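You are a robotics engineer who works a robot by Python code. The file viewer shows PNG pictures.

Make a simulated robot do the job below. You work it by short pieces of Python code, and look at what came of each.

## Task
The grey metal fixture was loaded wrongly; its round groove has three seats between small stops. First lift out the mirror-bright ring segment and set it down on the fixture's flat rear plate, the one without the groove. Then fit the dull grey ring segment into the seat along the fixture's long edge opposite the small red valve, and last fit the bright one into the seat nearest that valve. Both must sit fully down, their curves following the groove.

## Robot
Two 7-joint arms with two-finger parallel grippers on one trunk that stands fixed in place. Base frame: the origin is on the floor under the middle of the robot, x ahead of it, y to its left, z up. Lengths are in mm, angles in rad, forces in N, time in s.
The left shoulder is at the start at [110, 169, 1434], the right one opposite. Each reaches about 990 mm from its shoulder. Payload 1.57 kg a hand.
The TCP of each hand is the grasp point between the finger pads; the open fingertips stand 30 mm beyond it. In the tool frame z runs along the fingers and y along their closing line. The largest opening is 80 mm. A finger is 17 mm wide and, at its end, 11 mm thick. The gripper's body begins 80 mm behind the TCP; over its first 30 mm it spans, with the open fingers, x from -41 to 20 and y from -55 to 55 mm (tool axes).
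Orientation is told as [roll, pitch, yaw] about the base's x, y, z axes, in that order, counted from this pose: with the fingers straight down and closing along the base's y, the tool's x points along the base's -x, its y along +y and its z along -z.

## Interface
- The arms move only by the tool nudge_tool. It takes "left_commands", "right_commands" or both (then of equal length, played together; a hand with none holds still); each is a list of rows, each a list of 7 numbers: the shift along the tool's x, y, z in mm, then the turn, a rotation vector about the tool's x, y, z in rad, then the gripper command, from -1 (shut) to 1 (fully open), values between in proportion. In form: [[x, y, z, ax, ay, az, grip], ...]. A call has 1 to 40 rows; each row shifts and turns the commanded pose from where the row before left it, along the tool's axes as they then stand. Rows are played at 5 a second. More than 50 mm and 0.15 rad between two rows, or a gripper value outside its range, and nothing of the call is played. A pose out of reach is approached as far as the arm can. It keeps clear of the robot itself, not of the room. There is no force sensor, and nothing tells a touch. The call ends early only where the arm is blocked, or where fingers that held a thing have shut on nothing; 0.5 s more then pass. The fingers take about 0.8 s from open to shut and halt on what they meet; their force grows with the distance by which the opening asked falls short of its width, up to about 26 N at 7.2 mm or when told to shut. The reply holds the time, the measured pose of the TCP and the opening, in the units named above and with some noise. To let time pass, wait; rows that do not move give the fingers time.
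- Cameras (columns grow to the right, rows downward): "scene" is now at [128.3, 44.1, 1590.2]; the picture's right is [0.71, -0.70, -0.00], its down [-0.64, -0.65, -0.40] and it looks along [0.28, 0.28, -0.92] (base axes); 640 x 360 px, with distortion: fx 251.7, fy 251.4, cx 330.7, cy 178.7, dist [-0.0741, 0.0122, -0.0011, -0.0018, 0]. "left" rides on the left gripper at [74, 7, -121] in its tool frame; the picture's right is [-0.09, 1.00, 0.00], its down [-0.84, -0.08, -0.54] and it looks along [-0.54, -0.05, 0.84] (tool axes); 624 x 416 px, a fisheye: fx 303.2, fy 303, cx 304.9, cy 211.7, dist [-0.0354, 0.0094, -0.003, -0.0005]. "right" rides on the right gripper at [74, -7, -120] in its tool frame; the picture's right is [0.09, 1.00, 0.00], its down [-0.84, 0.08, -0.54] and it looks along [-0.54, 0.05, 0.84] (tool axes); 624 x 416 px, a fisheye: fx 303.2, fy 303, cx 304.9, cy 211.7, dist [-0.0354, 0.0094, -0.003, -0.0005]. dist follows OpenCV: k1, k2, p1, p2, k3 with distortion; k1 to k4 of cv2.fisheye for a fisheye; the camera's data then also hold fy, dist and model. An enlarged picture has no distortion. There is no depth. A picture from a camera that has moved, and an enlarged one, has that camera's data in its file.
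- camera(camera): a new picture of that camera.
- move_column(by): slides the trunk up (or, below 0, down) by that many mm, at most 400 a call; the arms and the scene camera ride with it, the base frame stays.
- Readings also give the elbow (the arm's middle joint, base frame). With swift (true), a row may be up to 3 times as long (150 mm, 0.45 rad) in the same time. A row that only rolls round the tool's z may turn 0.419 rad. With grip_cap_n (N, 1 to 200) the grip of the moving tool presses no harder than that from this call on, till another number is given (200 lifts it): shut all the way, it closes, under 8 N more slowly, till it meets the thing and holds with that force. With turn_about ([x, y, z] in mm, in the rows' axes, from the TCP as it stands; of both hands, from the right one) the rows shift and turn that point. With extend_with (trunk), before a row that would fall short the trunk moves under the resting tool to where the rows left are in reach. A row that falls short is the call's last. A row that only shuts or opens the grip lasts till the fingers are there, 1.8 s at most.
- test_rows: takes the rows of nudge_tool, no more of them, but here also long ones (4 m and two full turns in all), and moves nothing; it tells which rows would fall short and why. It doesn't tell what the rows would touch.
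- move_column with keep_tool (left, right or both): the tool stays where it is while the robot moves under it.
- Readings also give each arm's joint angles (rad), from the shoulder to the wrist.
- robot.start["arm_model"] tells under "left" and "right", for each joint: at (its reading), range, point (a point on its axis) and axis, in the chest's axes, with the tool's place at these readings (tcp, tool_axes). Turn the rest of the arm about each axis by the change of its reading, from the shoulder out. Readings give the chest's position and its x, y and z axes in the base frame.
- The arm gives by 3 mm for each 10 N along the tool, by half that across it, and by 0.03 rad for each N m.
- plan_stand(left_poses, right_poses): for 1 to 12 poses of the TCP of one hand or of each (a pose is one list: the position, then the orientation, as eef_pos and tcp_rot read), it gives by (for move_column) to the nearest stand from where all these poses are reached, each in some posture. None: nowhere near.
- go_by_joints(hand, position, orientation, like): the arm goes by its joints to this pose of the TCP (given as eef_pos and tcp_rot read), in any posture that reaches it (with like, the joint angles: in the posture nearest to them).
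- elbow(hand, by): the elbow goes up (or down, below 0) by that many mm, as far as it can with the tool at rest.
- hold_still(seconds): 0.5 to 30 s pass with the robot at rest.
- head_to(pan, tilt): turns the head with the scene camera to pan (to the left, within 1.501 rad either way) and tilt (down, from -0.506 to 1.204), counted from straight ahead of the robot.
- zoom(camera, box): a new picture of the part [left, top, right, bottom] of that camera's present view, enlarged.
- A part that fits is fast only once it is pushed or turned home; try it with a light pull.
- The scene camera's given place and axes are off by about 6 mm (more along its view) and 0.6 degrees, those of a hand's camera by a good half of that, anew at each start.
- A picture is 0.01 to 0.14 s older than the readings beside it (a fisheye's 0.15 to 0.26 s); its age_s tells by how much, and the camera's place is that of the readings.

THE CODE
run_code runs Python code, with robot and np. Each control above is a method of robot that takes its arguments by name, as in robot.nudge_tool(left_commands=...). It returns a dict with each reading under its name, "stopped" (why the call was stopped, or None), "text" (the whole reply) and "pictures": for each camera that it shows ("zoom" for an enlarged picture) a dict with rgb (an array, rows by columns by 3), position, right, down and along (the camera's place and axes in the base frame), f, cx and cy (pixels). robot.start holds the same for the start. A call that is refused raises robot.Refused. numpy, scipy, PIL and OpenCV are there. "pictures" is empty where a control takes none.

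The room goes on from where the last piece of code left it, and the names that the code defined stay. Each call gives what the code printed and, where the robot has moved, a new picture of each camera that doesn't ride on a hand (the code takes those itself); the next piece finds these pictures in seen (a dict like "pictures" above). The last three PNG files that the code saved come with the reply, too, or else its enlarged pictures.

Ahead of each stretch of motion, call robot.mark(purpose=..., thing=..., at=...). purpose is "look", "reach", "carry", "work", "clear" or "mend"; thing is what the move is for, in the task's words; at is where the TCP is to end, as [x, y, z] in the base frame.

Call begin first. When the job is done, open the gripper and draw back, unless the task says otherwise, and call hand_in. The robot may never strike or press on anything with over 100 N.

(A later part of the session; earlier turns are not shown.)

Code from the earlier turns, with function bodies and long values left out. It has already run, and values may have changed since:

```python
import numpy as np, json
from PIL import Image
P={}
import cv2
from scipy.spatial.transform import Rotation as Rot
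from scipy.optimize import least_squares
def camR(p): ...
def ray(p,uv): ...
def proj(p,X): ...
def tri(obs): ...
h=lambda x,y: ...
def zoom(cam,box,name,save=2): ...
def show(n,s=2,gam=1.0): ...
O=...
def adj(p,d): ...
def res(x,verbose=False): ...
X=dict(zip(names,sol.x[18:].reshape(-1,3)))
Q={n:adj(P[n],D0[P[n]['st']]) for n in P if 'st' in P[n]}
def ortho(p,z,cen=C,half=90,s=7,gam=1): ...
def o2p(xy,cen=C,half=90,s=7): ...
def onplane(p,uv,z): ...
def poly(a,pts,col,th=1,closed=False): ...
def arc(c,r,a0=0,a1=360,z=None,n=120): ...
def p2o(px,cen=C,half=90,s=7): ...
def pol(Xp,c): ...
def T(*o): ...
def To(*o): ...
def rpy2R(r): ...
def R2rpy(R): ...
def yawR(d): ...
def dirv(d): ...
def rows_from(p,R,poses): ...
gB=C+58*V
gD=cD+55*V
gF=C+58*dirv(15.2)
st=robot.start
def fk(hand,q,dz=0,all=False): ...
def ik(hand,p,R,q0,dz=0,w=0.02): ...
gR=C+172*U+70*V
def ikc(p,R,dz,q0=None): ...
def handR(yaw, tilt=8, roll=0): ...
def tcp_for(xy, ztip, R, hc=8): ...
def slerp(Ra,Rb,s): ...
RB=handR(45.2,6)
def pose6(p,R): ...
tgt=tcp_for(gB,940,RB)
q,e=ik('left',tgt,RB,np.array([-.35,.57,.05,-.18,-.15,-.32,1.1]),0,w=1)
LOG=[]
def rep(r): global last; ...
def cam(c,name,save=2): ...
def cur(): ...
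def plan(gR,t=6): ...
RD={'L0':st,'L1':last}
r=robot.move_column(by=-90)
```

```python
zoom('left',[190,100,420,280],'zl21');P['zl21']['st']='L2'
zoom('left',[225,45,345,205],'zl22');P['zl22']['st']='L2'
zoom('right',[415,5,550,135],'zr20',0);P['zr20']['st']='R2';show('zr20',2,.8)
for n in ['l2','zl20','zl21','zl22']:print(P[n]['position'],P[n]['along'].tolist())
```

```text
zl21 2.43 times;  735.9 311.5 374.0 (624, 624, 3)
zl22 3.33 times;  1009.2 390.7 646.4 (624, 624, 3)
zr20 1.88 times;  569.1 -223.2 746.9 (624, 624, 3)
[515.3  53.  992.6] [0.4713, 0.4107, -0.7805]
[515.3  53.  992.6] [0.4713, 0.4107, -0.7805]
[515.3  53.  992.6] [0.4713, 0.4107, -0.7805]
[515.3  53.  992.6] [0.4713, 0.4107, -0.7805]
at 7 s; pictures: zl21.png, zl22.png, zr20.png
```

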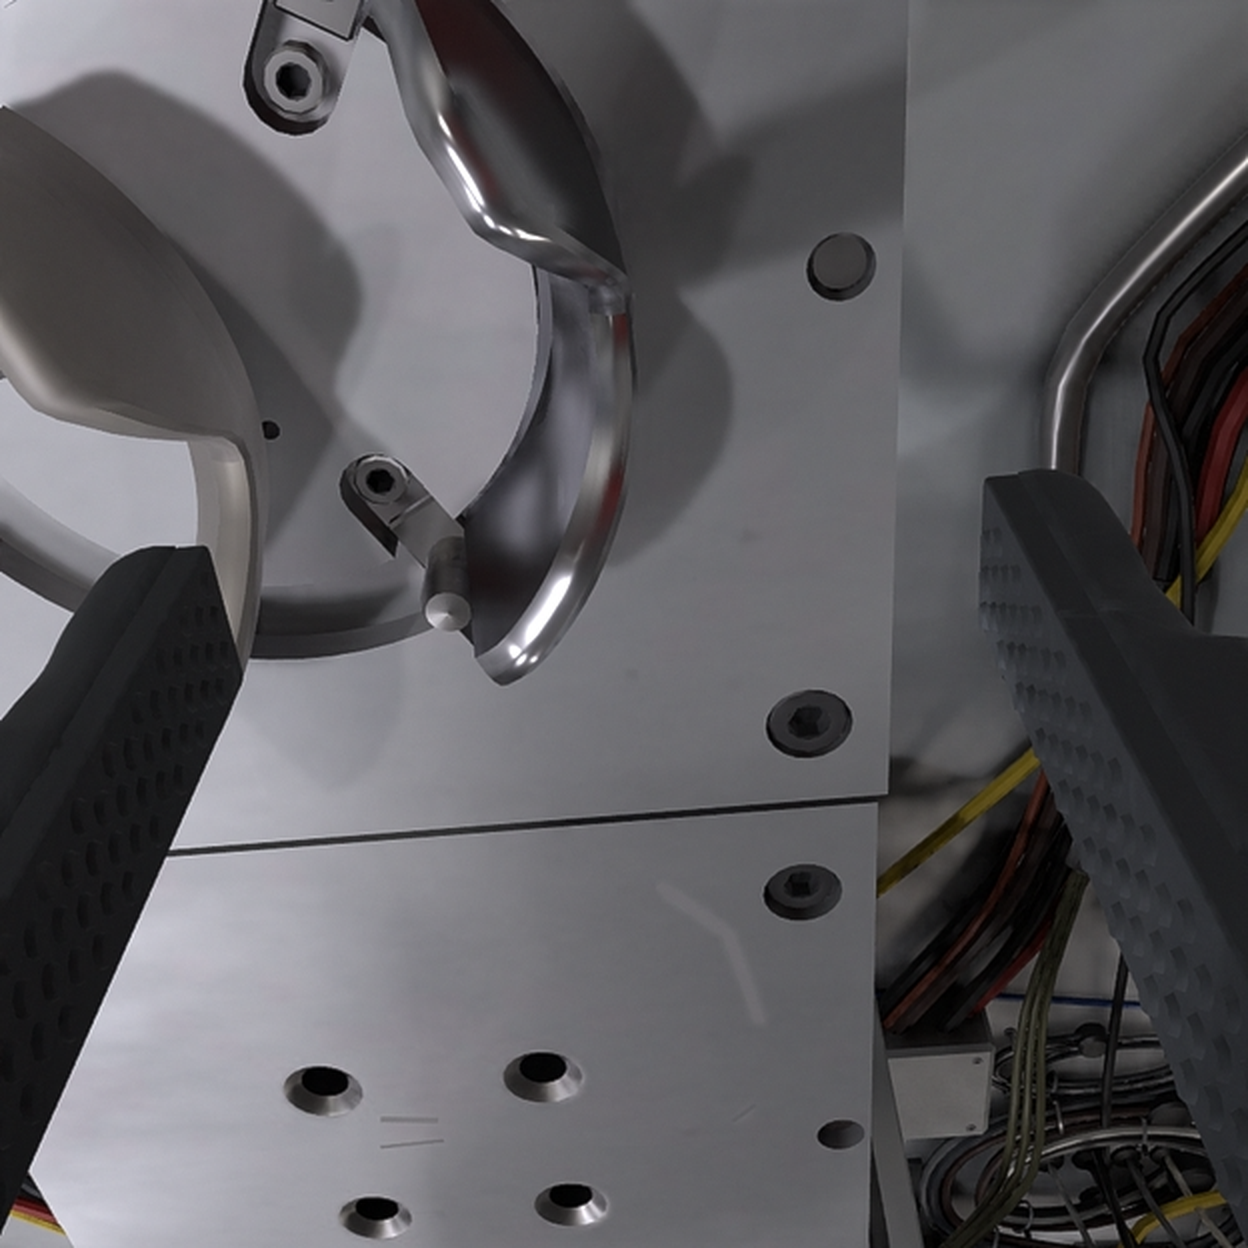

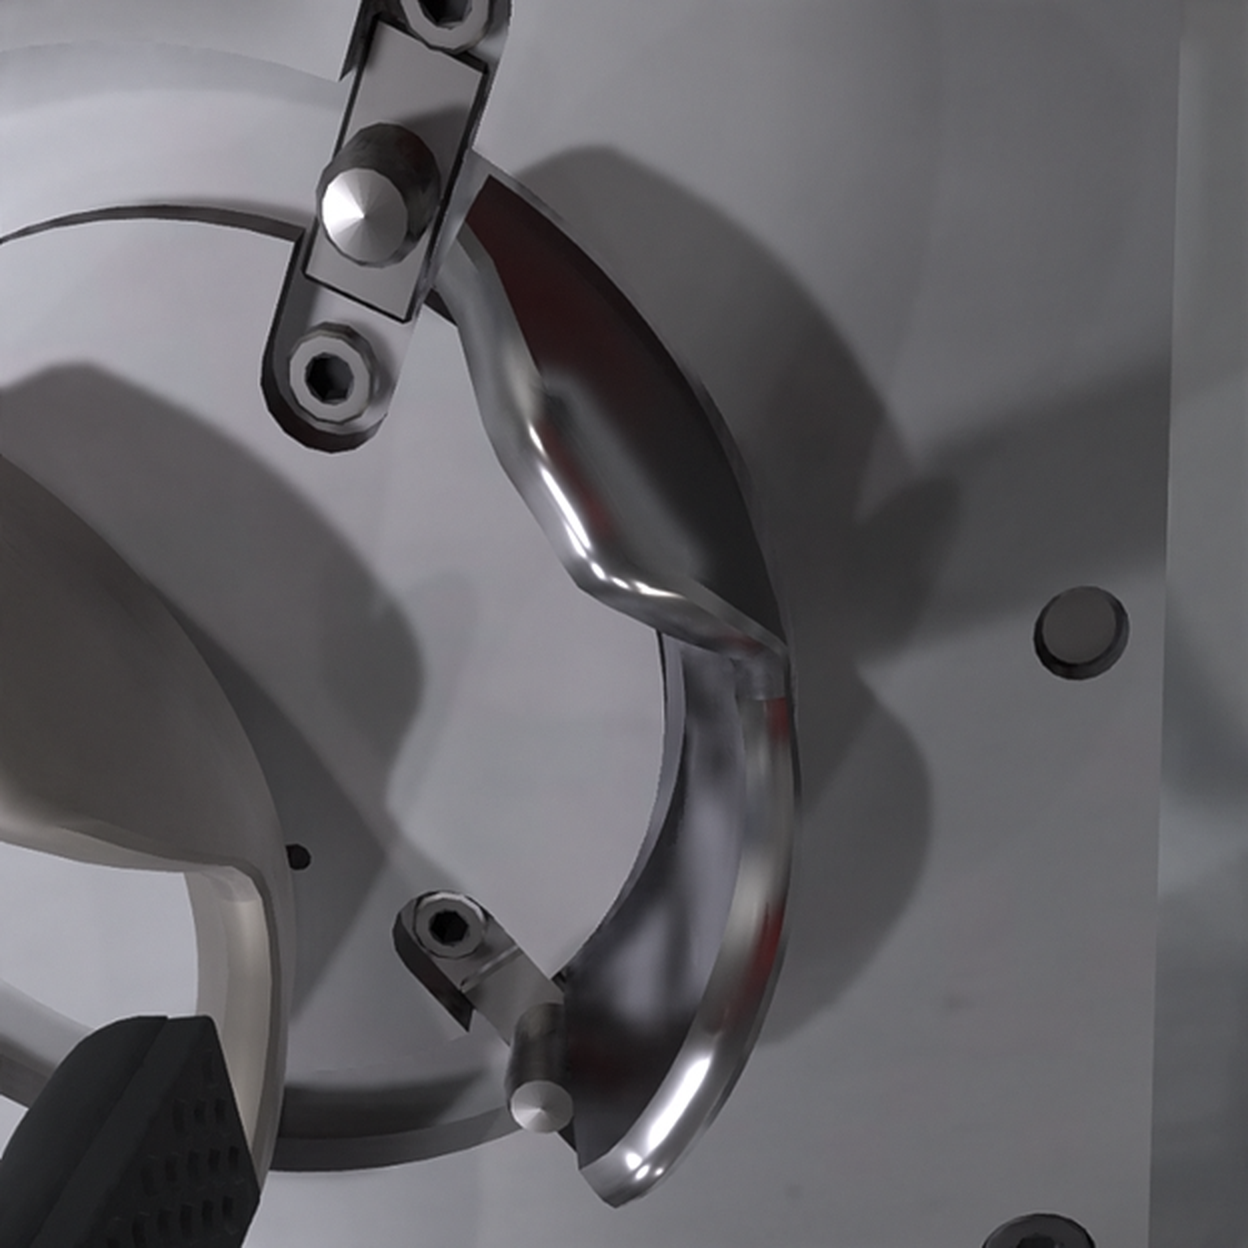

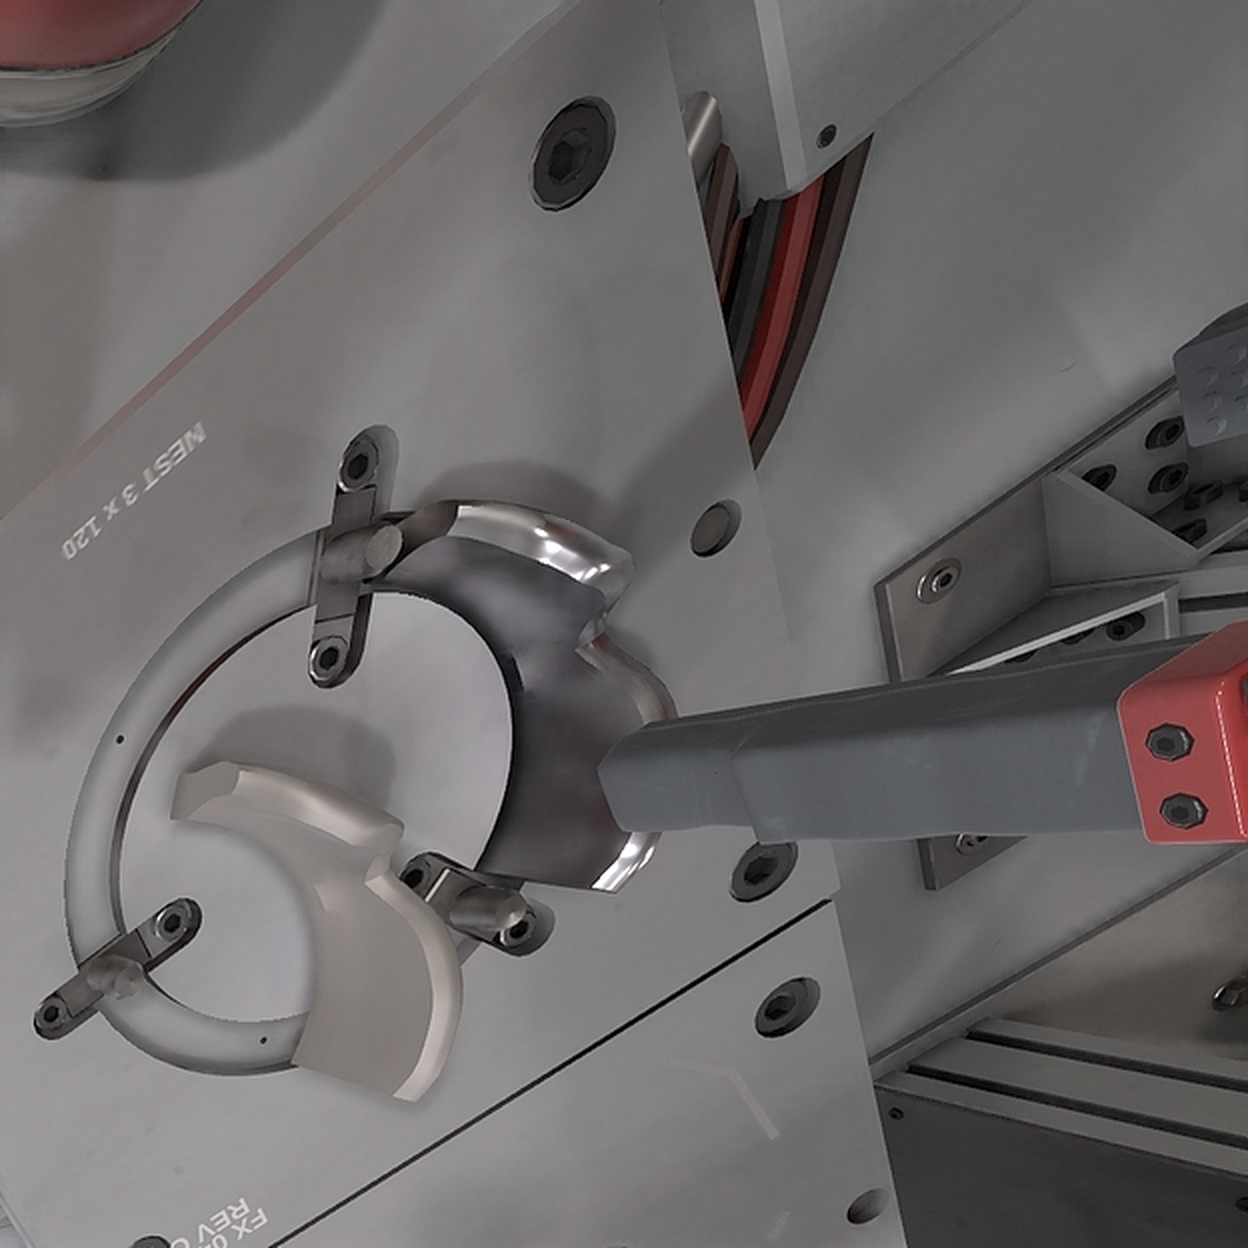

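```python
def add(n,d):
    for k,(u,v) in d.items():O.setdefault(k,[]).append((n,u,v))
O['pin3']=[o for o in O['pin3'] if o[0]!='zr4']
add('zl10',dict(A=(1091,38),pin2=(720,397),s2o=(770,262),s2i=(692,511),g1=(385,421),pin1=(279,785),s1o=(212,766),s1i=(418,744),cen=(661,841),s3i=(759,892),pin3=(820,1010),g2=(540,993),C=(1153,1136),D=(307,1202)))
add('zl11',dict(a=(1045,87),b=(214,190),B=(308,262),E=(1004,890),H=(1015,1144),I=(699,1169),e=(1042,1169),f=(666,1194),c=(1042,836),h1=(873,1001),h2=(759,1009),h3=(886,1078),h4=(784,1086)))
add('zl12',dict(pin2=(545,252),s2o=(612,70),s2i=(505,409),g1=(91,285),s1i=(133,725),s3i=(596,924),pin3=(679,1084),g2=(300,1059)))
add('zl20',dict(A=(1141,74),pin2=(759,442),s2o=(809,302),s2i=(737,544),g1=(428,457),pin1=(333,809),s1o=(279,781),cen=(715,849),s3i=(812,892),pin3=(870,1007),C=(1184,1102)))
add('zl21',dict(s2i=(293,80),cen=(270,430),s3i=(380,480),pin3=(447,611),C=(808,721),E=(802,888),c=(888,793),h1=(544,1077),h2=(323,1091),h3=(571,1205),h4=(376,1217)))
add('zl22',dict(pin2=(363,216),s2i=(329,378),cen=(297,857),s3i=(449,926),pin3=(541,1106)))
add('zs5',dict(h1=(461,388),h2=(628,389),h3=(439,253),h4=(598,253)))
add('zr20',dict(A=(570,155),s2o=(358,465),s2i=(328,659),pin2=(384,548),g1=(120,739),g2=(263,1040.5),s1i=(173,922),s1o=(51,1017),pin1=(124,980),pin3=(511,911),E=(786,1008)))
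FT=[('zl21',-1,1,207,546),('zl21',-1,-1,243,676),('zl21',1,1,985,478),('zl21',1,-1,980,615),('zr20',1,1,1174,352),('zr20',1,-1,1190,447)]
# nominal mount of left camera from the readings
for s,n in [('L0','zl1'),('L1','zl10'),('L2','zl20')]:
    Rt=rpy2R(RD[s]['left_tcp_rot']);print(s,Rt.T@(P[n]['position']-RD[s]['left_eef_pos']),np.degrees(Rot.from_matrix(Rt.T@camR(P[n])).as_rotvec()))
Ms=[(rpy2R(RD[s]['left_tcp_rot']).T@(P[n]['position']-RD[s]['left_eef_pos']),rpy2R(RD[s]['left_tcp_rot']).T@camR(P[n])) for s,n in [('L0','zl1'),('L1','zl10'),('L2','zl20')]]
mt=np.mean([m[0] for m in Ms],0);mR=Rot.from_matrix([m[1] for m in Ms]).mean().as_matrix();print(mt,mR.T)
groups=[['a','b','c','d','cen'],['e','f','h1','h2','h3','h4'],['pin1','pin2','pin3'],['g1','g2'],['s1i','s1o','s2i','s2o','s3i','s3o'],['A','B','C','D'],['E','G','H','I']]
def adj2(p,m,d):
    q=dict(p);Rn=camR(p);Rd=cv2.Rodrigues(np.array(d[3:6]))[0]
    R=Rd@Rn@cv2.Rodrigues(np.array(m[3:6]))[0];q['position']=p['position']+d[:3]+Rd@Rn@m[:3];q['right'],q['down'],q['along']=R.T;return q
def toolpose(p,d):
    Rt=cv2.Rodrigues(np.array(d[3:6]))[0]@camR(p)@mR.T;return p['position']+d[:3]-Rt@mt,Rt
def BA():
    global X,Q,MM,DD,wtip
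    names=list(O);sts=sorted({P[o[0]]['st'] for k in O for o in O[k]});ns=len(sts)
    X0=np.array([tri([(n,h(u,v)) for n,u,v in O[k]])[0] for k in names])
    used={o[0] for k in O for o in O[k]}
    def un(x):
        return dict(zip('SLR',x[:18].reshape(3,6))),dict(zip(sts,x[18:18+6*ns].reshape(-1,6))),x[18+6*ns],dict(zip(names,x[19+6*ns:].reshape(-1,3)))
    def res(x,vb=False):
        M,D,w,X=un(x);r=[]
        Q={n:adj2(P[n],M[P[n]['st'][0]],D[P[n]['st']]) for n in used}
        RR={n:np.stack([Q[n]['right'],Q[n]['down'],Q[n]['along']],1) for n in used}
        def pj(n,x):
            q=(x-Q[n]['position'])@RR[n];return q[:2]/q[2]*Q[n]['f']+(Q[n]['cx'],Q[n]['cy'])
        for k in names:
            for n,u,v in O[k]:
                e=pj(n,X[k])-h(u,v);r+=list(e/(.8 if len(k)==1 else .5))
                if vb and np.abs(e).max()>1:print(k,n,e)
        tp,tR=toolpose(P['zl21'],D['L2'])
        for n,sy,sx,u,v in FT:
            e=pj(n,tp+tR@[sx*w,sy*40.1,30])-h(u,v);r+=list(e/1.0)
            if vb:print('tip',n,e)
        for c in 'SLR':
            sp,sr=(5,.007) if c=='S' else (2,.004);r+=list(M[c][:3]/sp)+list(M[c][3:]/sr)
        for s in sts:r+=list(D[s][:3]/.4)+list(D[s][3:]/.0015)
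        for g in groups:
            z=np.array([X[k][2] for k in g]);r+=list((z-z.mean())/.15)
        return np.array(r)
    sol=least_squares(res,np.r_[np.zeros(18+6*ns),8,X0.ravel()],loss='soft_l1',x_scale='jac');res(sol.x,True)
    MM,DD,wtip,X=un(sol.x)
    for k,v in {**MM,**DD}.items():print(k,v[:3],np.degrees(v[3:]))
    Q={n:adj2(P[n],MM[P[n]['st'][0]],DD[P[n]['st']]) for n in P if P[n].get('st') in DD}
    print('w',wtip,[round(np.mean([X[k][2] for k in g]),2) for g in groups],np.mean([X[k] for k in groups[2]],0),np.mean([X[k] for k in groups[4]],0))
BA()
Cn=np.mean([X[k] for k in groups[2]+groups[4]],0)[:2]
for k in groups[2]+groups[3]+groups[4]:print(k,pol(X[k],Cn))
```

```text
L0 [  74.02    6.01 -121.64] [-24.9  -27.17  92.45]
L1 [  73.38    7.33 -119.63] [-24.77 -27.14  92.42]
L2 [  74.32    5.92 -120.14] [-24.83 -27.13  92.39]
[  73.9     6.42 -120.47] [[-0.09  1.   -0.  ]
 [-0.84 -0.08 -0.54]
 [-0.54 -0.05  0.84]]
a zr2 [-0.17 -1.16]
b zs4 [0.79 2.19]
b zr2 [ 1.44 -0.94]
c zl11 [1.98 0.11]
f zr2 [-0.19  1.29]
pin1 zr20 [2.11 1.05]
pin3 zr3 [-0.68 -1.02]
s1o zr20 [-0.31 -1.02]
B zs1 [-0.14  1.33]
tip zl21 [ 1.17 -0.28]
tip zl21 [0.81 0.08]
tip zl21 [-1.74 -0.18]
tip zl21 [-1.91  0.23]
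tip zr20 [0.25 0.41]
tip zr20 [ 0.54 -0.97]
S [ 4.71  0.54 -5.74] [ 0.09 -0.38  0.3 ]
L [ 3.45 -1.2  10.4 ] [ 0.04 -0.18  0.06]
R [2.54 0.18 5.92] [-0.04 -0.37  0.13]
L0 [-0.25 -0.02 -0.28] [ 0.03  0.09 -0.07]
L1 [ 0.47 -0.01  0.09] [-0.04 -0.06  0.03]
L2 [-0.15 -0.02  0.2 ] [ 0.01 -0.05 -0.02]
R0 [-0.17 -0.01 -0.18] [-0.02  0.04  0.01]
R2 [0.22 0.08 0.11] [ 0.   -0.05 -0.04]
S0 [ 0.01 -0.02  0.02] [ 0.01  0.01 -0.01]
w 7.922703072313846 [np.float64(758.01), np.float64(758.77), np.float64(770.8), np.float64(750.99), np.float64(754.71), np.float64(758.26), np.float64(758.2)] [627.37  71.55 770.8 ] [627.29  71.56 754.71]
pin1 [ 58.33 315.09]
pin2 [ 58.26 195.03]
pin3 [58.27 74.97]
g1 [ 57.65 254.92]
g2 [57.82 15.14]
s1i [ 37.74 314.88]
s1o [ 75.99 315.23]
s2i [ 37.86 194.98]
s2o [ 75.81 194.98]
s3i [37.81 75.21]
s3o [75.63 75.13]
at 7 s; pictures: none, as the robot has not moved
```

```python
O['pin1']=[o for o in O['pin1'] if o[0]!='zr20'];O['b']=[o for o in O['b'] if o[0]!='zs4'];O['c']=[o for o in O['c'] if o[0]!='zl11']
FT=[(n,sy,sx,u,v,'zl21',80.2) for n,sy,sx,u,v in FT]
def BA():
    global X,Q,MM,DD,wtip
    names=list(O);sts=sorted({P[o[0]]['st'] for k in O for o in O[k]});ns=len(sts)
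    X0=np.array([tri([(n,h(u,v)) for n,u,v in O[k]])[0] for k in names])
    used={o[0] for k in O for o in O[k]}|{f[0] for f in FT}
    def un(x):
        return dict(zip('SLR',x[:18].reshape(3,6))),dict(zip(sts,x[18:18+6*ns].reshape(-1,6))),x[18+6*ns:22+6*ns],dict(zip(names,x[22+6*ns:].reshape(-1,3)))
    def res(x,vb=False):
        M,D,w,X=un(x);r=[]
        Q={n:adj2(P[n],M[P[n]['st'][0]],D[P[n]['st']]) for n in used}
        RR={n:np.stack([Q[n]['right'],Q[n]['down'],Q[n]['along']],1) for n in used}
        def pj(n,x):
            q=(x-Q[n]['position'])@RR[n];return q[:2]/q[2]*Q[n]['f']+(Q[n]['cx'],Q[n]['cy'])
        for k in names:
            for n,u,v in O[k]:
                e=pj(n,X[k])-h(u,v);r+=list(e/(.8 if len(k)==1 else .5))
                if vb and np.abs(e).max()>1:print(k,n,e)
        for n,sy,sx,u,v,nl,op in FT:
            tp,tR=toolpose(P[nl],D[P[nl]['st']])
            e=pj(n,tp+tR@[sx*w[0],sy*(op/2+w[1]+w[3]*(80-op)/80),w[2]])-h(u,v);r+=list(e/1.0)
            if vb:print('tip',n,e)
        r+=[(w[2]-30)/.7,w[1]/10,w[3]/10]
        for c in 'SLR':
            sp,sr=(5,.007) if c=='S' else (2,.004);r+=list(M[c][:3]/sp)+list(M[c][3:]/sr)
        for s in sts:r+=list(D[s][:3]/.4)+list(D[s][3:]/.0015)
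        for g in groups:
            z=np.array([X[k][2] for k in g]);r+=list((z-z.mean())/.15)
        return np.array(r)
    sol=least_squares(res,np.r_[np.zeros(18+6*ns),8,2,30,0,X0.ravel()],loss='soft_l1',f_scale=2,x_scale='jac');res(sol.x,True)
    MM,DD,wtip,X=un(sol.x)
    sd=np.sqrt(np.diag(np.linalg.inv(sol.jac.T@sol.jac)));print('sd',un(sd)[3]['cen'],un(sd)[2])
    for k,v in {**MM,**DD}.items():print(k,v[:3],np.degrees(v[3:]))
    Q={n:adj2(P[n],MM[P[n]['st'][0]],DD[P[n]['st']]) for n in P if P[n].get('st') in DD}
    print('w',wtip,np.array([np.mean([X[k][2] for k in g]) for g in groups]),np.mean([X[k] for k in groups[2]],0),np.mean([X[k] for k in groups[4]],0))
BA()
Cn=np.mean([X[k] for k in groups[2]+groups[4]],0)[:2]
for k in groups[2]+groups[3]+groups[4]:print(k,pol(X[k],Cn))
```

```text
a zr2 [-0.25 -1.16]
b zr2 [ 1.19 -0.87]
c zs5 [-1.06 -0.67]
f zr2 [-0.11  1.37]
B zs1 [-0.1   1.32]
tip zl21 [ 0.19 -0.17]
tip zl21 [-0.11  0.15]
tip zl21 [ 0.4  -0.29]
tip zl21 [0.14 0.14]
tip zr20 [-0.25  1.01]
tip zr20 [ 0.2  -0.14]
sd [0.48 0.48 0.93] [ 0.11  0.23  0.72 10.  ]
S [  3.23   0.75 -10.95] [ 0.07 -0.35  0.3 ]
L [ 3.58 -0.62  7.42] [ 0.05 -0.25  0.04]
R [0.2  1.19 3.61] [ 0.03 -0.31  0.2 ]
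L0 [-0.2   0.1  -0.32] [ 0.06  0.06 -0.06]
L1 [ 0.39 -0.01  0.17] [-0.04 -0.05  0.04]
L2 [-0.26 -0.08  0.16] [-0.   -0.04 -0.01]
R0 [-0.15 -0.11  0.06] [-0.02  0.02  0.03]
R2 [ 0.25  0.12 -0.12] [ 0.   -0.02 -0.07]
S0 [-0.   -0.03  0.04] [ 0.02  0.01 -0.01]
w [ 8.05  0.99 29.5  -0.  ] [759.56 760.51 772.43 752.59 756.29 759.87 759.73] [626.75  70.43 772.43] [626.64  70.41 756.29]
pin1 [ 58.56 315.1 ]
pin2 [ 58.47 195.01]
pin3 [58.53 74.95]
g1 [ 57.88 254.91]
g2 [58.   15.11]
s1i [ 37.88 314.84]
s1o [ 76.32 315.19]
s2i [ 38.   194.99]
s2o [ 76.09 194.97]
s3i [37.96 75.21]
s3o [75.93 75.14]
at 7 s; pictures: none, as the robot has not moved
```

```python
C=Cn.copy();Z0=759.6;ZG=752.6
U=dirv(45);V=dirv(135)
def crop(n,box,name,s=4,gam=.7,step=50,draw=None,src=None):
    # box in 2x px; ticks are labelled in 2x px
    a=P[n]['rgb'] if src is None else src;k=s/2
    x0,y0,x1,y1=box
    M=np.array([[s,0,(0.5-x0)*k],[0,s,(0.5-y0)*k]],float)
    b=cv2.warpAffine(a,M,(int((x1-x0)*k),int((y1-y0)*k)),flags=cv2.INTER_CUBIC).astype(float)
    lo,hi=np.percentile(b,[0.5,99]);b=(255*np.clip((b-lo)/(hi-lo),0,1)**gam).astype(np.uint8)
    for x in range(-(-x0//step)*step,x1,step):
        cv2.putText(b,str(x),(int((x-x0)*k)-15,14),0,.45,(255,255,0),1,cv2.LINE_AA)
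        for y in range(-(-y0//step)*step,y1,step):cv2.drawMarker(b,(int((x-x0)*k),int((y-y0)*k)),(0,255,255),cv2.MARKER_CROSS,5)
    for y in range(-(-y0//step)*step,y1,step):cv2.putText(b,str(y),(2,int((y-y0)*k)+4),0,.45,(255,255,0),1,cv2.LINE_AA)
    if draw:
        for pts,col in draw:
            q=np.atleast_2d(pts)@M[:,:2].T+M[:,2]
            if len(q)==1:cv2.circle(b,tuple(np.round(q[0]).astype(int)),4,col,1,cv2.LINE_AA)
            else:poly(b,q,col)
    Image.fromarray(b).save(name+'.png')
zoom('left',[270,95,320,150],'zl23',0);P['zl23']['st']='L2'
zoom('right',[438,48,503,128],'zr21',0);P['zr21']['st']='R2'
for n in ['zl23','zr21']:Q[n]=adj2(P[n],MM[P[n]['st'][0]],DD[P[n]['st']])
crop('zl23',(0,0,1248,1248),'c1',2,step=100)
crop('zr21',(0,0,1248,1248),'c2',2,1.2,step=100)
crop('zl10',(330,500,730,1220),'c3',4,1.0)
```

```text
zl23 7.68 times;  2327.8 392.9 1029.4 (624, 624, 3)
zr21 4.63 times;  1405.1 -669.7 1055.8 (624, 624, 3)
at 7 s; pictures: c1.png, c2.png, c3.png
```

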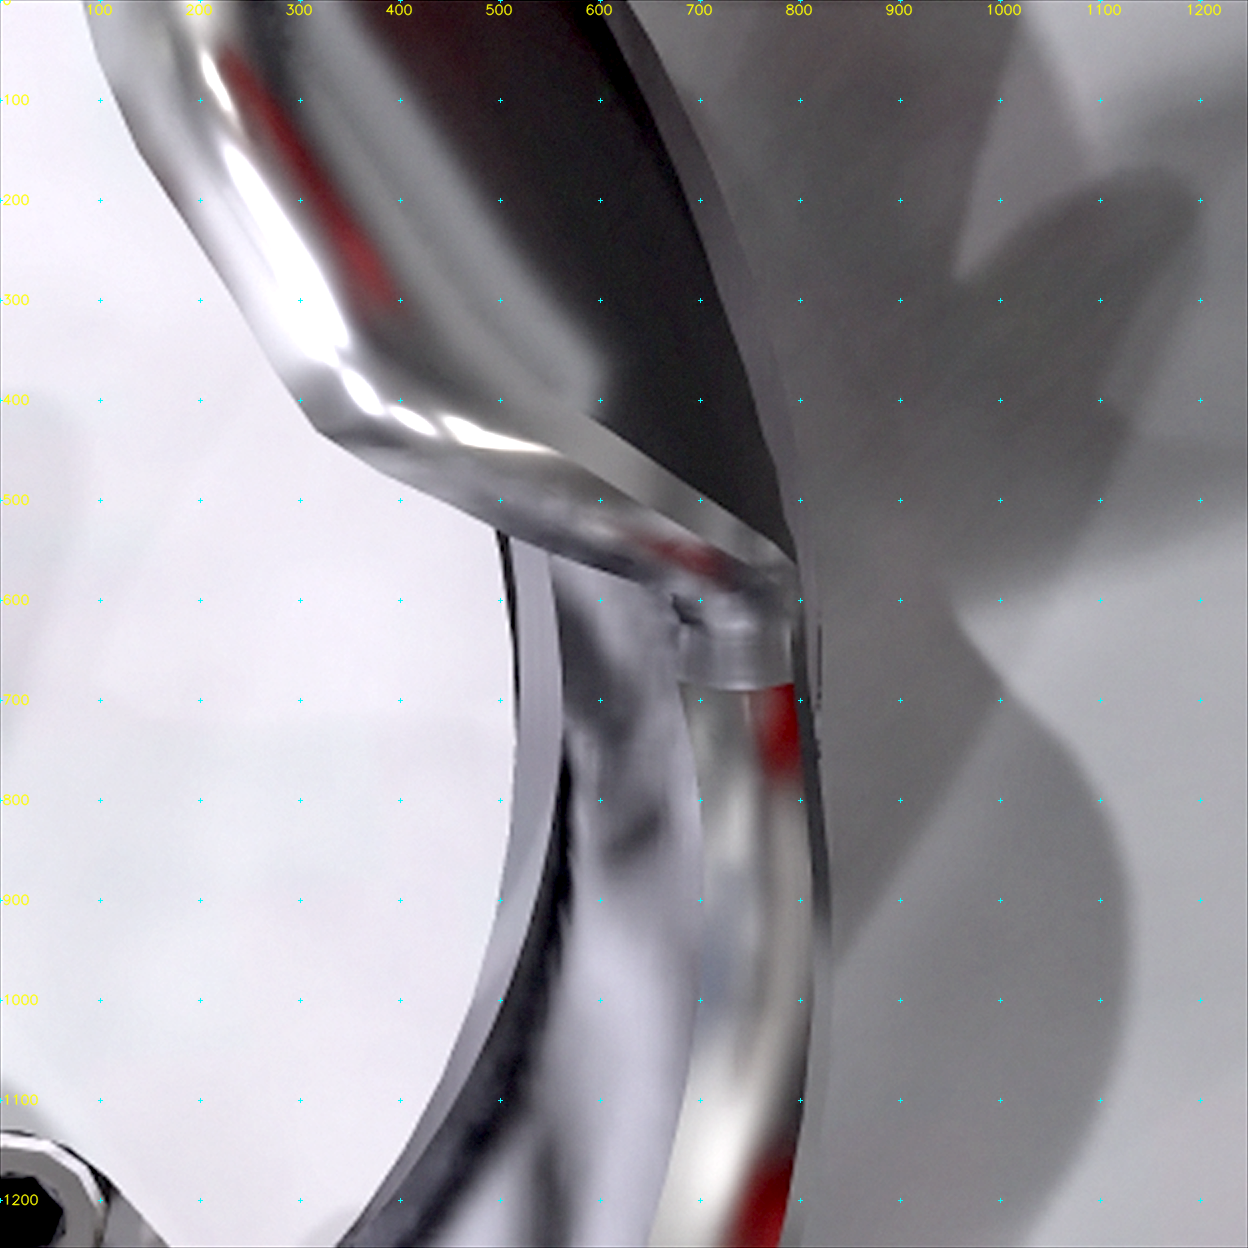

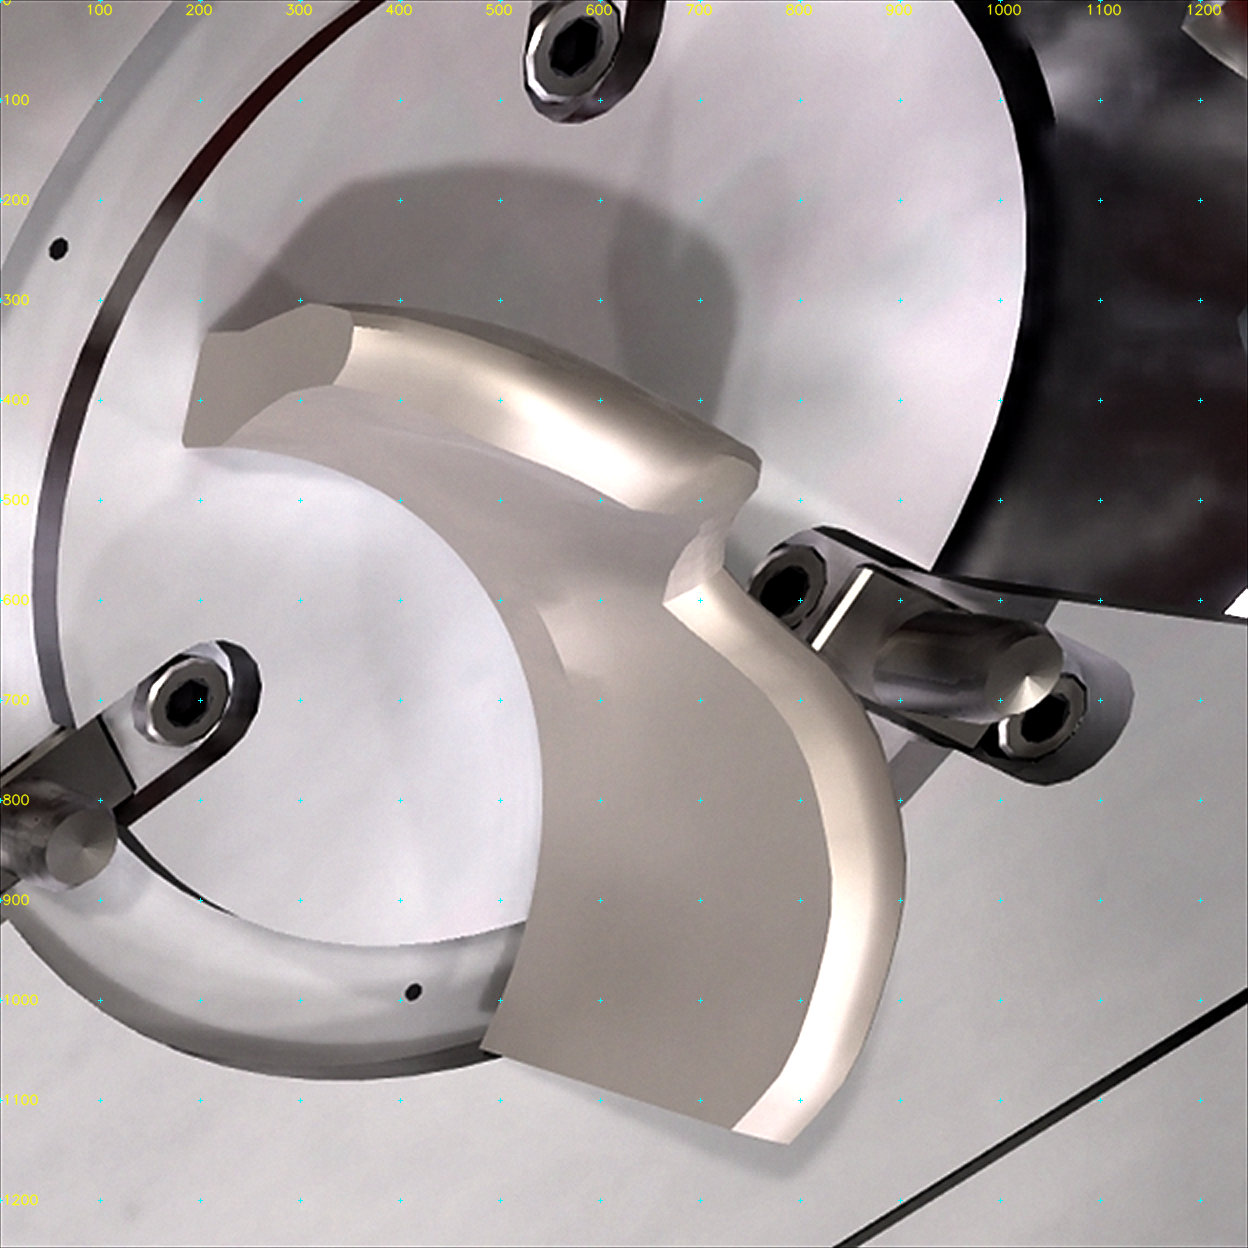

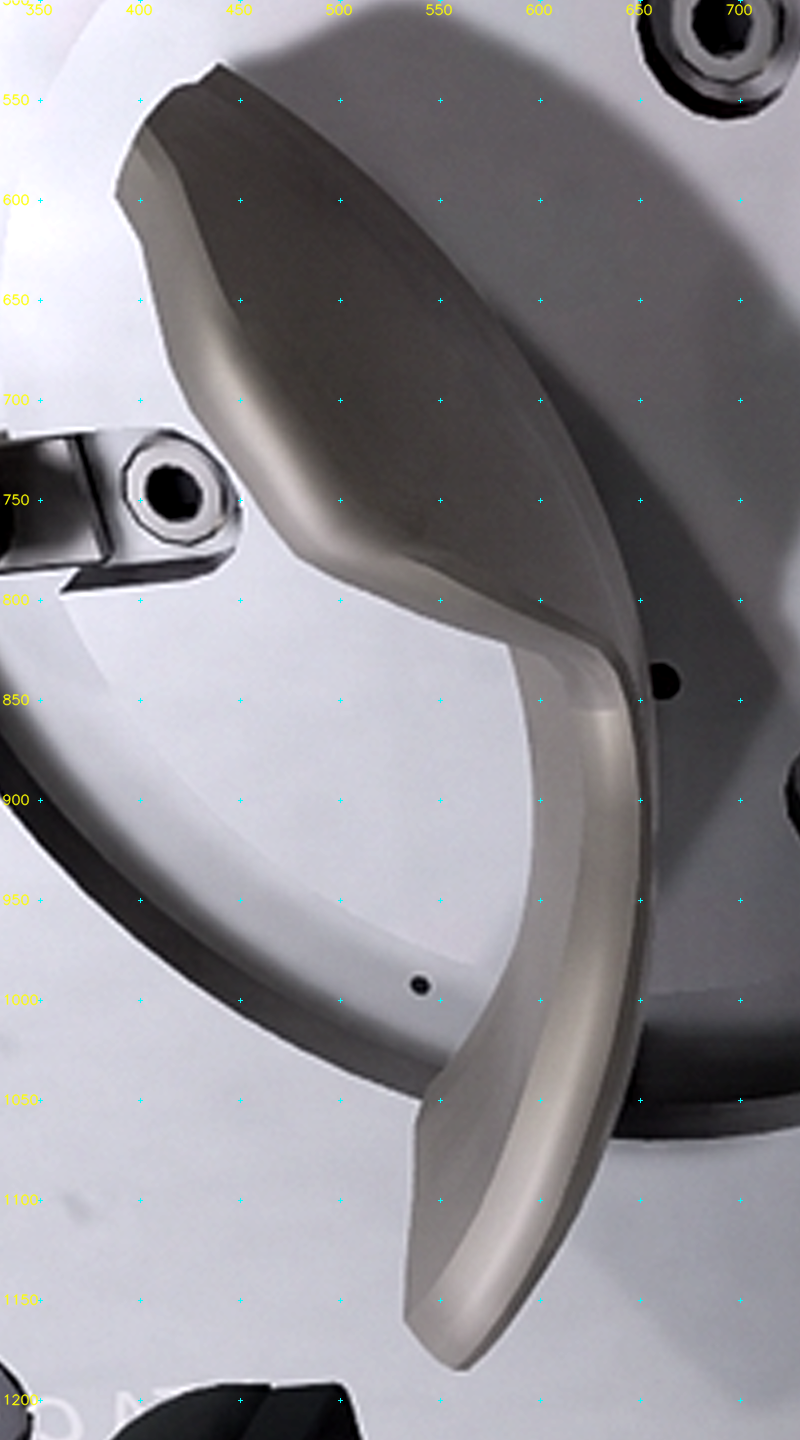

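```python
def T(*o): return tri([(Q[n],h(u,v)) for n,u,v in o])
FD={'nbo':[('zs3',756,547),('zl10',440,532),('zl20',484,568),('zr3',222,384),('zr21',204,335)],
'nbi':[('zr3',205,486),('zr21',183,444)],
'fbi':[('zr3',513,1059),('zr21',481,1048),('zl10',539,1055)],
'fti':[('zr3',714,1122),('zr21',731,1129),('zl10',533,1160),('zs3',761,50)],
'vi':[('zr3',643,632),('zr21',664,603),('zl10',616,855),('zl12',408,873),('zl22',222,900)],
'nti':[('zr3',316,431),('zr21',335,386),('zl10',388,597),('zl12',94,524),('zl20',418,643),('zs3',815,478)]}
FB={'fti':[('zr4',706,1041),('zr3',1138,641),('zr20',591,887),('zl22',580,1165),('zl20',896,1047),('zs3',471,130)],
'vi':[('zr4',669,657),('zr3',1087,104),('zr20',576,650),('zl23',679,682),('zl12',857,686)],
'nti':[('zr4',441,477),('zr20',449,536),('zl22',437,279),('zl12',603,311)]}
XD={};XB={}
for k,o in FD.items():XD[k],e=T(*o);print('D',k,XD[k],e)
for k,o in FB.items():XB[k],e=T(*o);print('B',k,XB[k],e,pol(XB[k],C))
def rigid2(A,B):
    A=np.array(A);B=np.array(B);a=A[:,:2]-A[:,:2].mean(0);b=B[:,:2]-B[:,:2].mean(0)
    th=np.arctan2((a[:,0]*b[:,1]-a[:,1]*b[:,0]).sum(),(a*b).sum());R=Rot.from_euler('z',th).as_matrix();t=B.mean(0)-R@A.mean(0);return R,t,np.degrees(th),B-(A@R.T+t)
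Rdb,tdb,th,e=rigid2([XD[k] for k in FB],[XB[k] for k in FB]);print(th,tdb,e)
def dens(pl,n=20):
    pl=np.array(pl,float);return np.vstack([np.linspace(pl[i],pl[i+1],n,endpoint=False) for i in range(len(pl)-1)]+[pl[-1:]])
def match(na,A,nb,B):
    B=dens(B);out=[]
    for a in A:
        c=[T((na,*a),(nb,*b)) for b in B];i=int(np.argmin([e[0] for x,e in c]));out.append((c[i][0],c[i][1][0]))
    return out
def seatc(x):
    y=Rdb@x+tdb;d=y[:2]-C;return np.r_[pol(y,C),y[2]-ZG,d@U,d@V]
ic_r=[(335,386),(400,406),(450,428),(520,458),(590,488),(636,511),(690,517),(706,522),(672,560),(664,603),(700,635),(760,685),(800,745),(822,810),(831,890),(822,965),(800,1035),(783,1078),(731,1129)]
ic_l=[(388,597),(400,622),(412,667),(425,703),(455,745),(481,780),(530,803),(585,822),(607,836),(616,855),(621,890),(620,940),(611,1000),(596,1050),(570,1105),(533,1160)]
IC=match('zl10',ic_l,'zr21',ic_r)
print('inner crease r,theta,h,u,v')
for x,e in IC:print(seatc(x),round(e,2))
print('inner base')
IB=[onplane(Q['zr21'],h(*p),Z0) for p in [(183,444),(260,450),(340,467),(400,497),(460,550),(500,608),(530,690),(542,780),(538,860),(518,960),(500,1010),(481,1048)]]
for x in IB:print(seatc(x))
print('outer base')
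OB=[onplane(Q['zl10'],h(*p),Z0) for p in [(440,532),(500,577),(550,627),(600,692),(635,765),(653,835),(658,900),(654,980)]]+[onplane(Q['zl3'],h(*p),Z0) for p in [(800,762),(880,830),(955,915),(1000,990),(1016,1025)]]
for x in OB:print(seatc(x))
```

```text
D nbo [618.3   30.09 760.39] [0.26 0.06 0.15 0.16 0.3 ]
D nbi [628.32  31.43 760.2 ] [0.01 0.01]
D fbi [687.16  90.26 763.97] [0.82 0.72 1.54]
D fti [686.57  97.08 801.6 ] [0.09 0.09 0.14 0.09]
D vi [638.43  80.65 778.07] [0.29 0.22 0.32 0.43 0.33]
D nti [622.12  31.07 789.41] [0.22 0.18 0.06 0.05 0.5  0.2 ]
B fti [634.   129.01 792.88] [0.16 0.04 0.14 0.3  0.15 0.28] [59.05 82.88]
B vi [584.81 112.6  771.21] [0.16 0.08 0.18 0.19 0.39] [ 59.43 134.79]
B nti [568.5   63.58 782.35] [0.05 0.25 0.55 0.4 ] [ 58.58 186.71]
-0.5518182943224954 [-53.91  38.38  -7.54] [[ 0.44  0.16 -1.17]
 [-0.46 -0.28  0.68]
 [ 0.02  0.12  0.49]]
inner crease r,theta,h,u,v
[ 58.57 186.82  29.36 -46.04  36.21] 0.11
[ 57.36 183.65  32.2  -43.06  37.9 ] 0.01
[ 55.21 178.61  39.03 -38.08  39.97] 0.04
[ 53.79 174.01  43.45 -33.86  41.8 ] 0.06
[ 53.05 166.66  45.56 -27.84  45.16] 0.02
[ 52.96 160.25  46.42 -22.59  47.9 ] 0.03
[ 55.97 152.75  42.34 -17.06  53.31] 0.02
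[ 58.9  144.16  30.3   -9.38  58.14] 0.01
[ 59.28 138.8   21.79  -3.93  59.15] 0.02
[ 59.11 134.42  18.41   0.6   59.11] 0.04
[ 59.79 129.9   22.6    5.32  59.55] 0.07
[ 60.25 124.25  30.33  11.24  59.19] 0.07
[ 59.95 116.45  37.24  19.07  56.84] 0.02
[ 59.26 108.89  41.73  26.08  53.22] 0.07
[58.27 98.96 45.15 34.28 47.11] 0.01
[58.95 83.17 41.28 46.35 36.43] 0.07
inner base
[ 52.4  186.99  -0.54 -41.28  32.26]
[ 52.15 177.42  -0.54 -35.18  38.5 ]
[ 52.53 166.97  -0.54 -27.82  44.56]
[ 52.68 158.07  -0.54 -20.64  48.47]
[ 52.73 147.23  -0.54 -11.16  51.53]
[ 52.79 137.72  -0.54  -2.5   52.73]
[ 52.76 126.24  -0.54   8.04  52.14]
[ 52.9  114.69  -0.54  18.36  49.62]
[ 53.16 104.88  -0.54  26.67  45.98]
[53.89 92.77 -0.54 36.22 39.91]
[54.21 86.68 -0.54 40.49 36.05]
[54.23 81.91 -0.54 43.36 32.57]
outer base
[ 62.3  187.3   -0.54 -49.29  38.1 ]
[ 62.09 177.01  -0.54 -41.56  46.14]
[ 62.   167.13  -0.54 -32.98  52.51]
[ 62.38 155.29  -0.54 -21.63  58.5 ]
[ 62.38 142.98  -0.54  -8.65  61.77]
[ 62.35 131.18  -0.54   4.15  62.21]
[ 62.61 119.8   -0.54  16.41  60.42]
[ 64.67 105.19  -0.54  32.15  56.11]
[ 62.84 128.37  -0.54   7.25  62.42]
[ 62.11 115.51  -0.54  20.72  58.55]
[ 61.81 100.54  -0.54  34.98  50.96]
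[61.63 87.7  -0.54 45.3  41.79]
[61.8  81.64 -0.54 49.59 36.87]
at 7 s; pictures: none, as the robot has not moved
```

```python
def gpose(c,zbase,th,r=60.5,htip=11,tilt=6,lean=0):
    # th: world direction of the gripped wall point from the segment's centre; lean>0: hand's top leans outward
    R=handR(th-90,tilt,-lean);return tcp_for(c+r*dirv(th),zbase+htip,R),R
p,R=gpose(C,ZG,135,lean=5);print(p,-R[:,2]@np.r_[V,0],-R[:,2]@np.r_[U,0])
cR=C+168*U+14*V
import re
def tr(poses,dz=0):
    t=robot.test_rows(left_commands=rows_from(*cur(),[(p-[0,0,dz],R,0) for p,R in poses]))['text']
    return 'ok' if 'every row' in t else re.search(r'row [\d, ]+',t).group(0)+re.search(r'short by [\d.]+',t).group(0)
for dz in [0,-20,-40]:
  for off in [0,-5]:
    for tilt in [6,10]:
      o=[]
      for lean in [0,2,4]:
        o.append(tr([gpose(C,ZG,135+off,tilt=tilt,lean=5),gpose(C,ZG+50,135+off,tilt=tilt,lean=5),gpose(cR,Z0+50,135+off,tilt=tilt,lean=5),gpose(cR,Z0,135+off,tilt=tilt,lean=5),gpose(C,ZG+50,15+off,tilt=tilt,lean=lean),gpose(C,ZG-2,15+off,tilt=tilt,lean=lean)],dz))
      print(dz,off,tilt,o)
```

```text
[580.92 112.94 793.32] 0.08715574274765817 -0.10413070090691419
0 0 6 ['ok', 'ok', 'ok']
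0 0 10 ['ok', 'ok', 'ok']
0 -5 6 ['ok', 'ok', 'ok']
0 -5 10 ['ok', 'ok', 'ok']
-20 0 6 ['ok', 'ok', 'ok']
-20 0 10 ['ok', 'ok', 'ok']
-20 -5 6 ['ok', 'ok', 'ok']
-20 -5 10 ['ok', 'ok', 'ok']
-40 0 6 ['ok', 'ok', 'ok']
-40 0 10 ['ok', 'ok', 'ok']
-40 -5 6 ['ok', 'ok', 'ok']
-40 -5 10 ['ok', 'ok', 'ok']
at 7 s; pictures: scene
```

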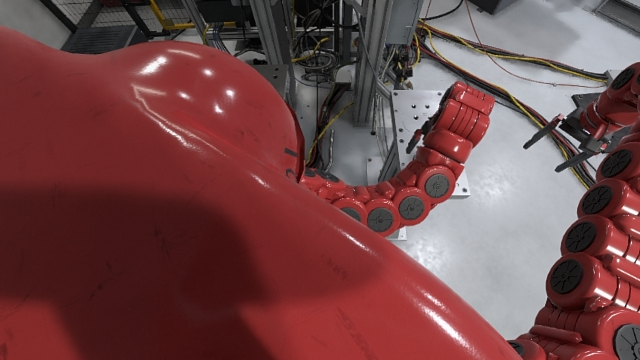

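```python
for dz in [0,-30]:
  for off in [0,-8,-14]:
      o=[]
      for lean in [4,6,8,10,12]:
        o.append(tr([gpose(C,ZG,135+off,lean=5),gpose(C,ZG+50,135+off,lean=5),gpose(cR,Z0+50,135+off,lean=5),gpose(cR,Z0,135+off,lean=5),gpose(C,ZG+50,15+off,lean=lean),gpose(C,ZG-2,15+off,r=62,lean=lean)],dz))
      print(dz,off,o)
print(fk('left',last['left_joint angles'],-90),last['left_eef_pos'])
```

```text
0 0 ['ok', 'row 6 short by 7.0', 'row 6 short by 40.0', 'row 5, 6 short by 11.0', 'row 5, 6 short by 25.0']
0 -8 ['ok', 'row 6 short by 33.0', 'row 5, 6 short by 8.0', 'row 5, 6 short by 28.0', 'row 5, 6 short by 43.0']
0 -14 ['row 6 short by 15.0', 'row 6 short by 50.0', 'row 5, 6 short by 22.0', 'row 5, 6 short by 41.0', 'row 5, 6 short by 61.0']
-30 0 ['ok', 'ok', 'row 6 short by 9.0', 'row 6 short by 52.0', 'row 5, 6 short by 14.0']
-30 -8 ['ok', 'ok', 'row 6 short by 43.0', 'row 5, 6 short by 15.0', 'row 5, 6 short by 31.0']
-30 -14 ['ok', 'row 6 short by 18.0', 'row 5, 6 short by 5.0', 'row 5, 6 short by 29.0', 'row 5, 6 short by 46.0']
(array([559.13, 134.45, 854.43]), array([[-0.7 , -0.71,  0.07],
       [-0.71,  0.7 ,  0.08],
       [-0.11,  0.  , -0.99]])) [580.0, 110.5, 880.8]
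at 7 s; pictures: scene
```

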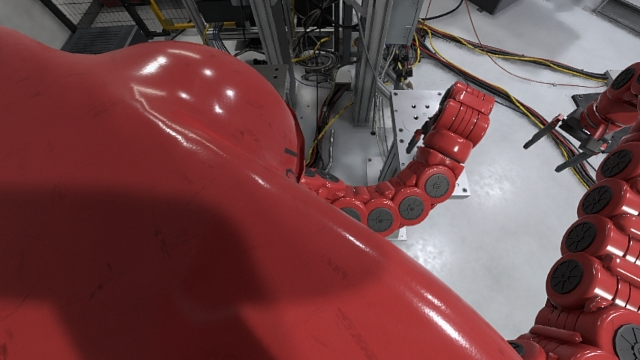

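```python
OFF=-8
cD=(Rdb.T@(np.r_[C,ZG]-tdb))[:2];thD=135-th;print(cD,thD)
def G(c,z,thm,**k):
    kk=dict(r=61.3,htip=14,tilt=6,lean=5);kk.update(k);return gpose(c,z,thm+OFF,**kk)
full=[G(C,ZG+20,135),G(C,ZG,135),G(C,ZG+40,135),G(cR,Z0+30,135),G(cR,Z0,135),G(cR,Z0+50,135),G(cD,Z0+50,thD),G(cD,Z0,thD),G(cD,Z0+30,thD),G(C,ZG+37,135),G(C,ZG,135),G(C,ZG+50,135),G(cR,Z0+50,135),G(cR,Z0,135),G(cR,Z0+55,135),G(C,ZG+45,15),G(C,ZG-2,15),G(C,ZG+100,15)]
ok=tr(full,-30);print(ok)
def path(poses,g0,g1,vmax=130,wmax=.55,gs=(0,1),rad=15,acc=400):
    """smooth rows through the poses (first = start)"""
    ps=np.array([p for p,R in poses]);Rs=[R for p,R in poses]
    seg=np.array([max(np.linalg.norm(ps[i+1]-ps[i]),Rot.from_matrix(Rs[i].T@Rs[i+1]).magnitude()*vmax/wmax,1e-3) for i in range(len(ps)-1)])
    S=np.r_[0,np.cumsum(seg)];L=S[-1]
    rv=np.array([Rot.from_matrix(R@Rs[0].T).as_rotvec() for R in Rs]);W=np.c_[ps,rv]
    def at(s):
        w=min(rad,s,L-s);ss=s+np.linspace(-w,w,21)
        return np.array([np.interp(ss,S,W[:,j]).mean() for j in range(6)])
    v=min(vmax,np.sqrt(L*acc));ta=v/acc;Tt=L/v+ta;n=max(1,int(np.ceil(Tt/.2)))
    out=[]
    for t in np.arange(1,n+1)/n*Tt:
        s=.5*acc*t*t if t<ta else (L-.5*acc*(Tt-t)**2 if t>Tt-ta else v*(t-ta/2));s=min(s,L)
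        w=at(s);f=np.clip((s/L-gs[0])/(gs[1]-gs[0]),0,1)
        out.append((w[:3],Rot.from_rotvec(w[3:]).as_matrix()@Rs[0],g0+(g1-g0)*f))
    return out
GRIP=1.0
def go(poses,g=None,start=None,extra=(),cap=None,**k):
    global GRIP,CMD
    s=cur() if start is None else start
    g=GRIP if g is None else g
    pts=path([s]+list(poses),GRIP,g,**k)
    rows=rows_from(*s,pts)+[[0,0,0,0,0,0,e] for e in extra]
    t=robot.test_rows(left_commands=rows)['text']
    if 'every row' not in t:print('NOT PLAYED',t);return None
    r=robot.nudge_tool(left_commands=rows,**({} if cap is None else {'grip_cap_n':cap}));rep(r);GRIP=rows[-1][6];CMD=poses[-1]
    p,R=cur();print('rows',len(rows),'err',p-CMD[0],np.degrees(Rot.from_matrix(R@CMD[1].T).as_rotvec()));return r
if ok=='ok':
    robot.mark(purpose='reach',thing='mirror-bright ring segment',at=[float(v) for v in full[1][0]])
    rep(robot.move_column(by=-30))
    go([G(C,ZG+18,135)],g=-0.05,vmax=70,gs=(0,.8));RD['L3']=last
    zoom('left',[190,60,420,270],'zl30');P['zl30']['st']='L3'
    cam('right','r3');cam('left','l3')
```

```text
[680.25  38.59] 135.5518182943225
ok
None 8.1 [580.8 108.9 848.9] [ 0.29 -5.96 45.15] 80.3 [0.307, 0.199, -0.628, 0.379, -1.285, -0.688, 0.515] [3.9, -0.8, 1228.4]
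None 9.4 [587.4 120.8 815. ] [-5.33 -5.9  37.41] 38.3 [0.271, 0.168, -0.548, 0.419, -1.082, -0.663, 0.3] [4.1, -0.6, 1231.8]
rows 4 err [0.6  1.27 0.68] [-0.32 -0.12  0.38]
zl30 2.31 times;  699.0 311.5 445.5 (624, 624, 3)
at 9 s; pictures: scene, zl30.png, r3.png, l3.png
```

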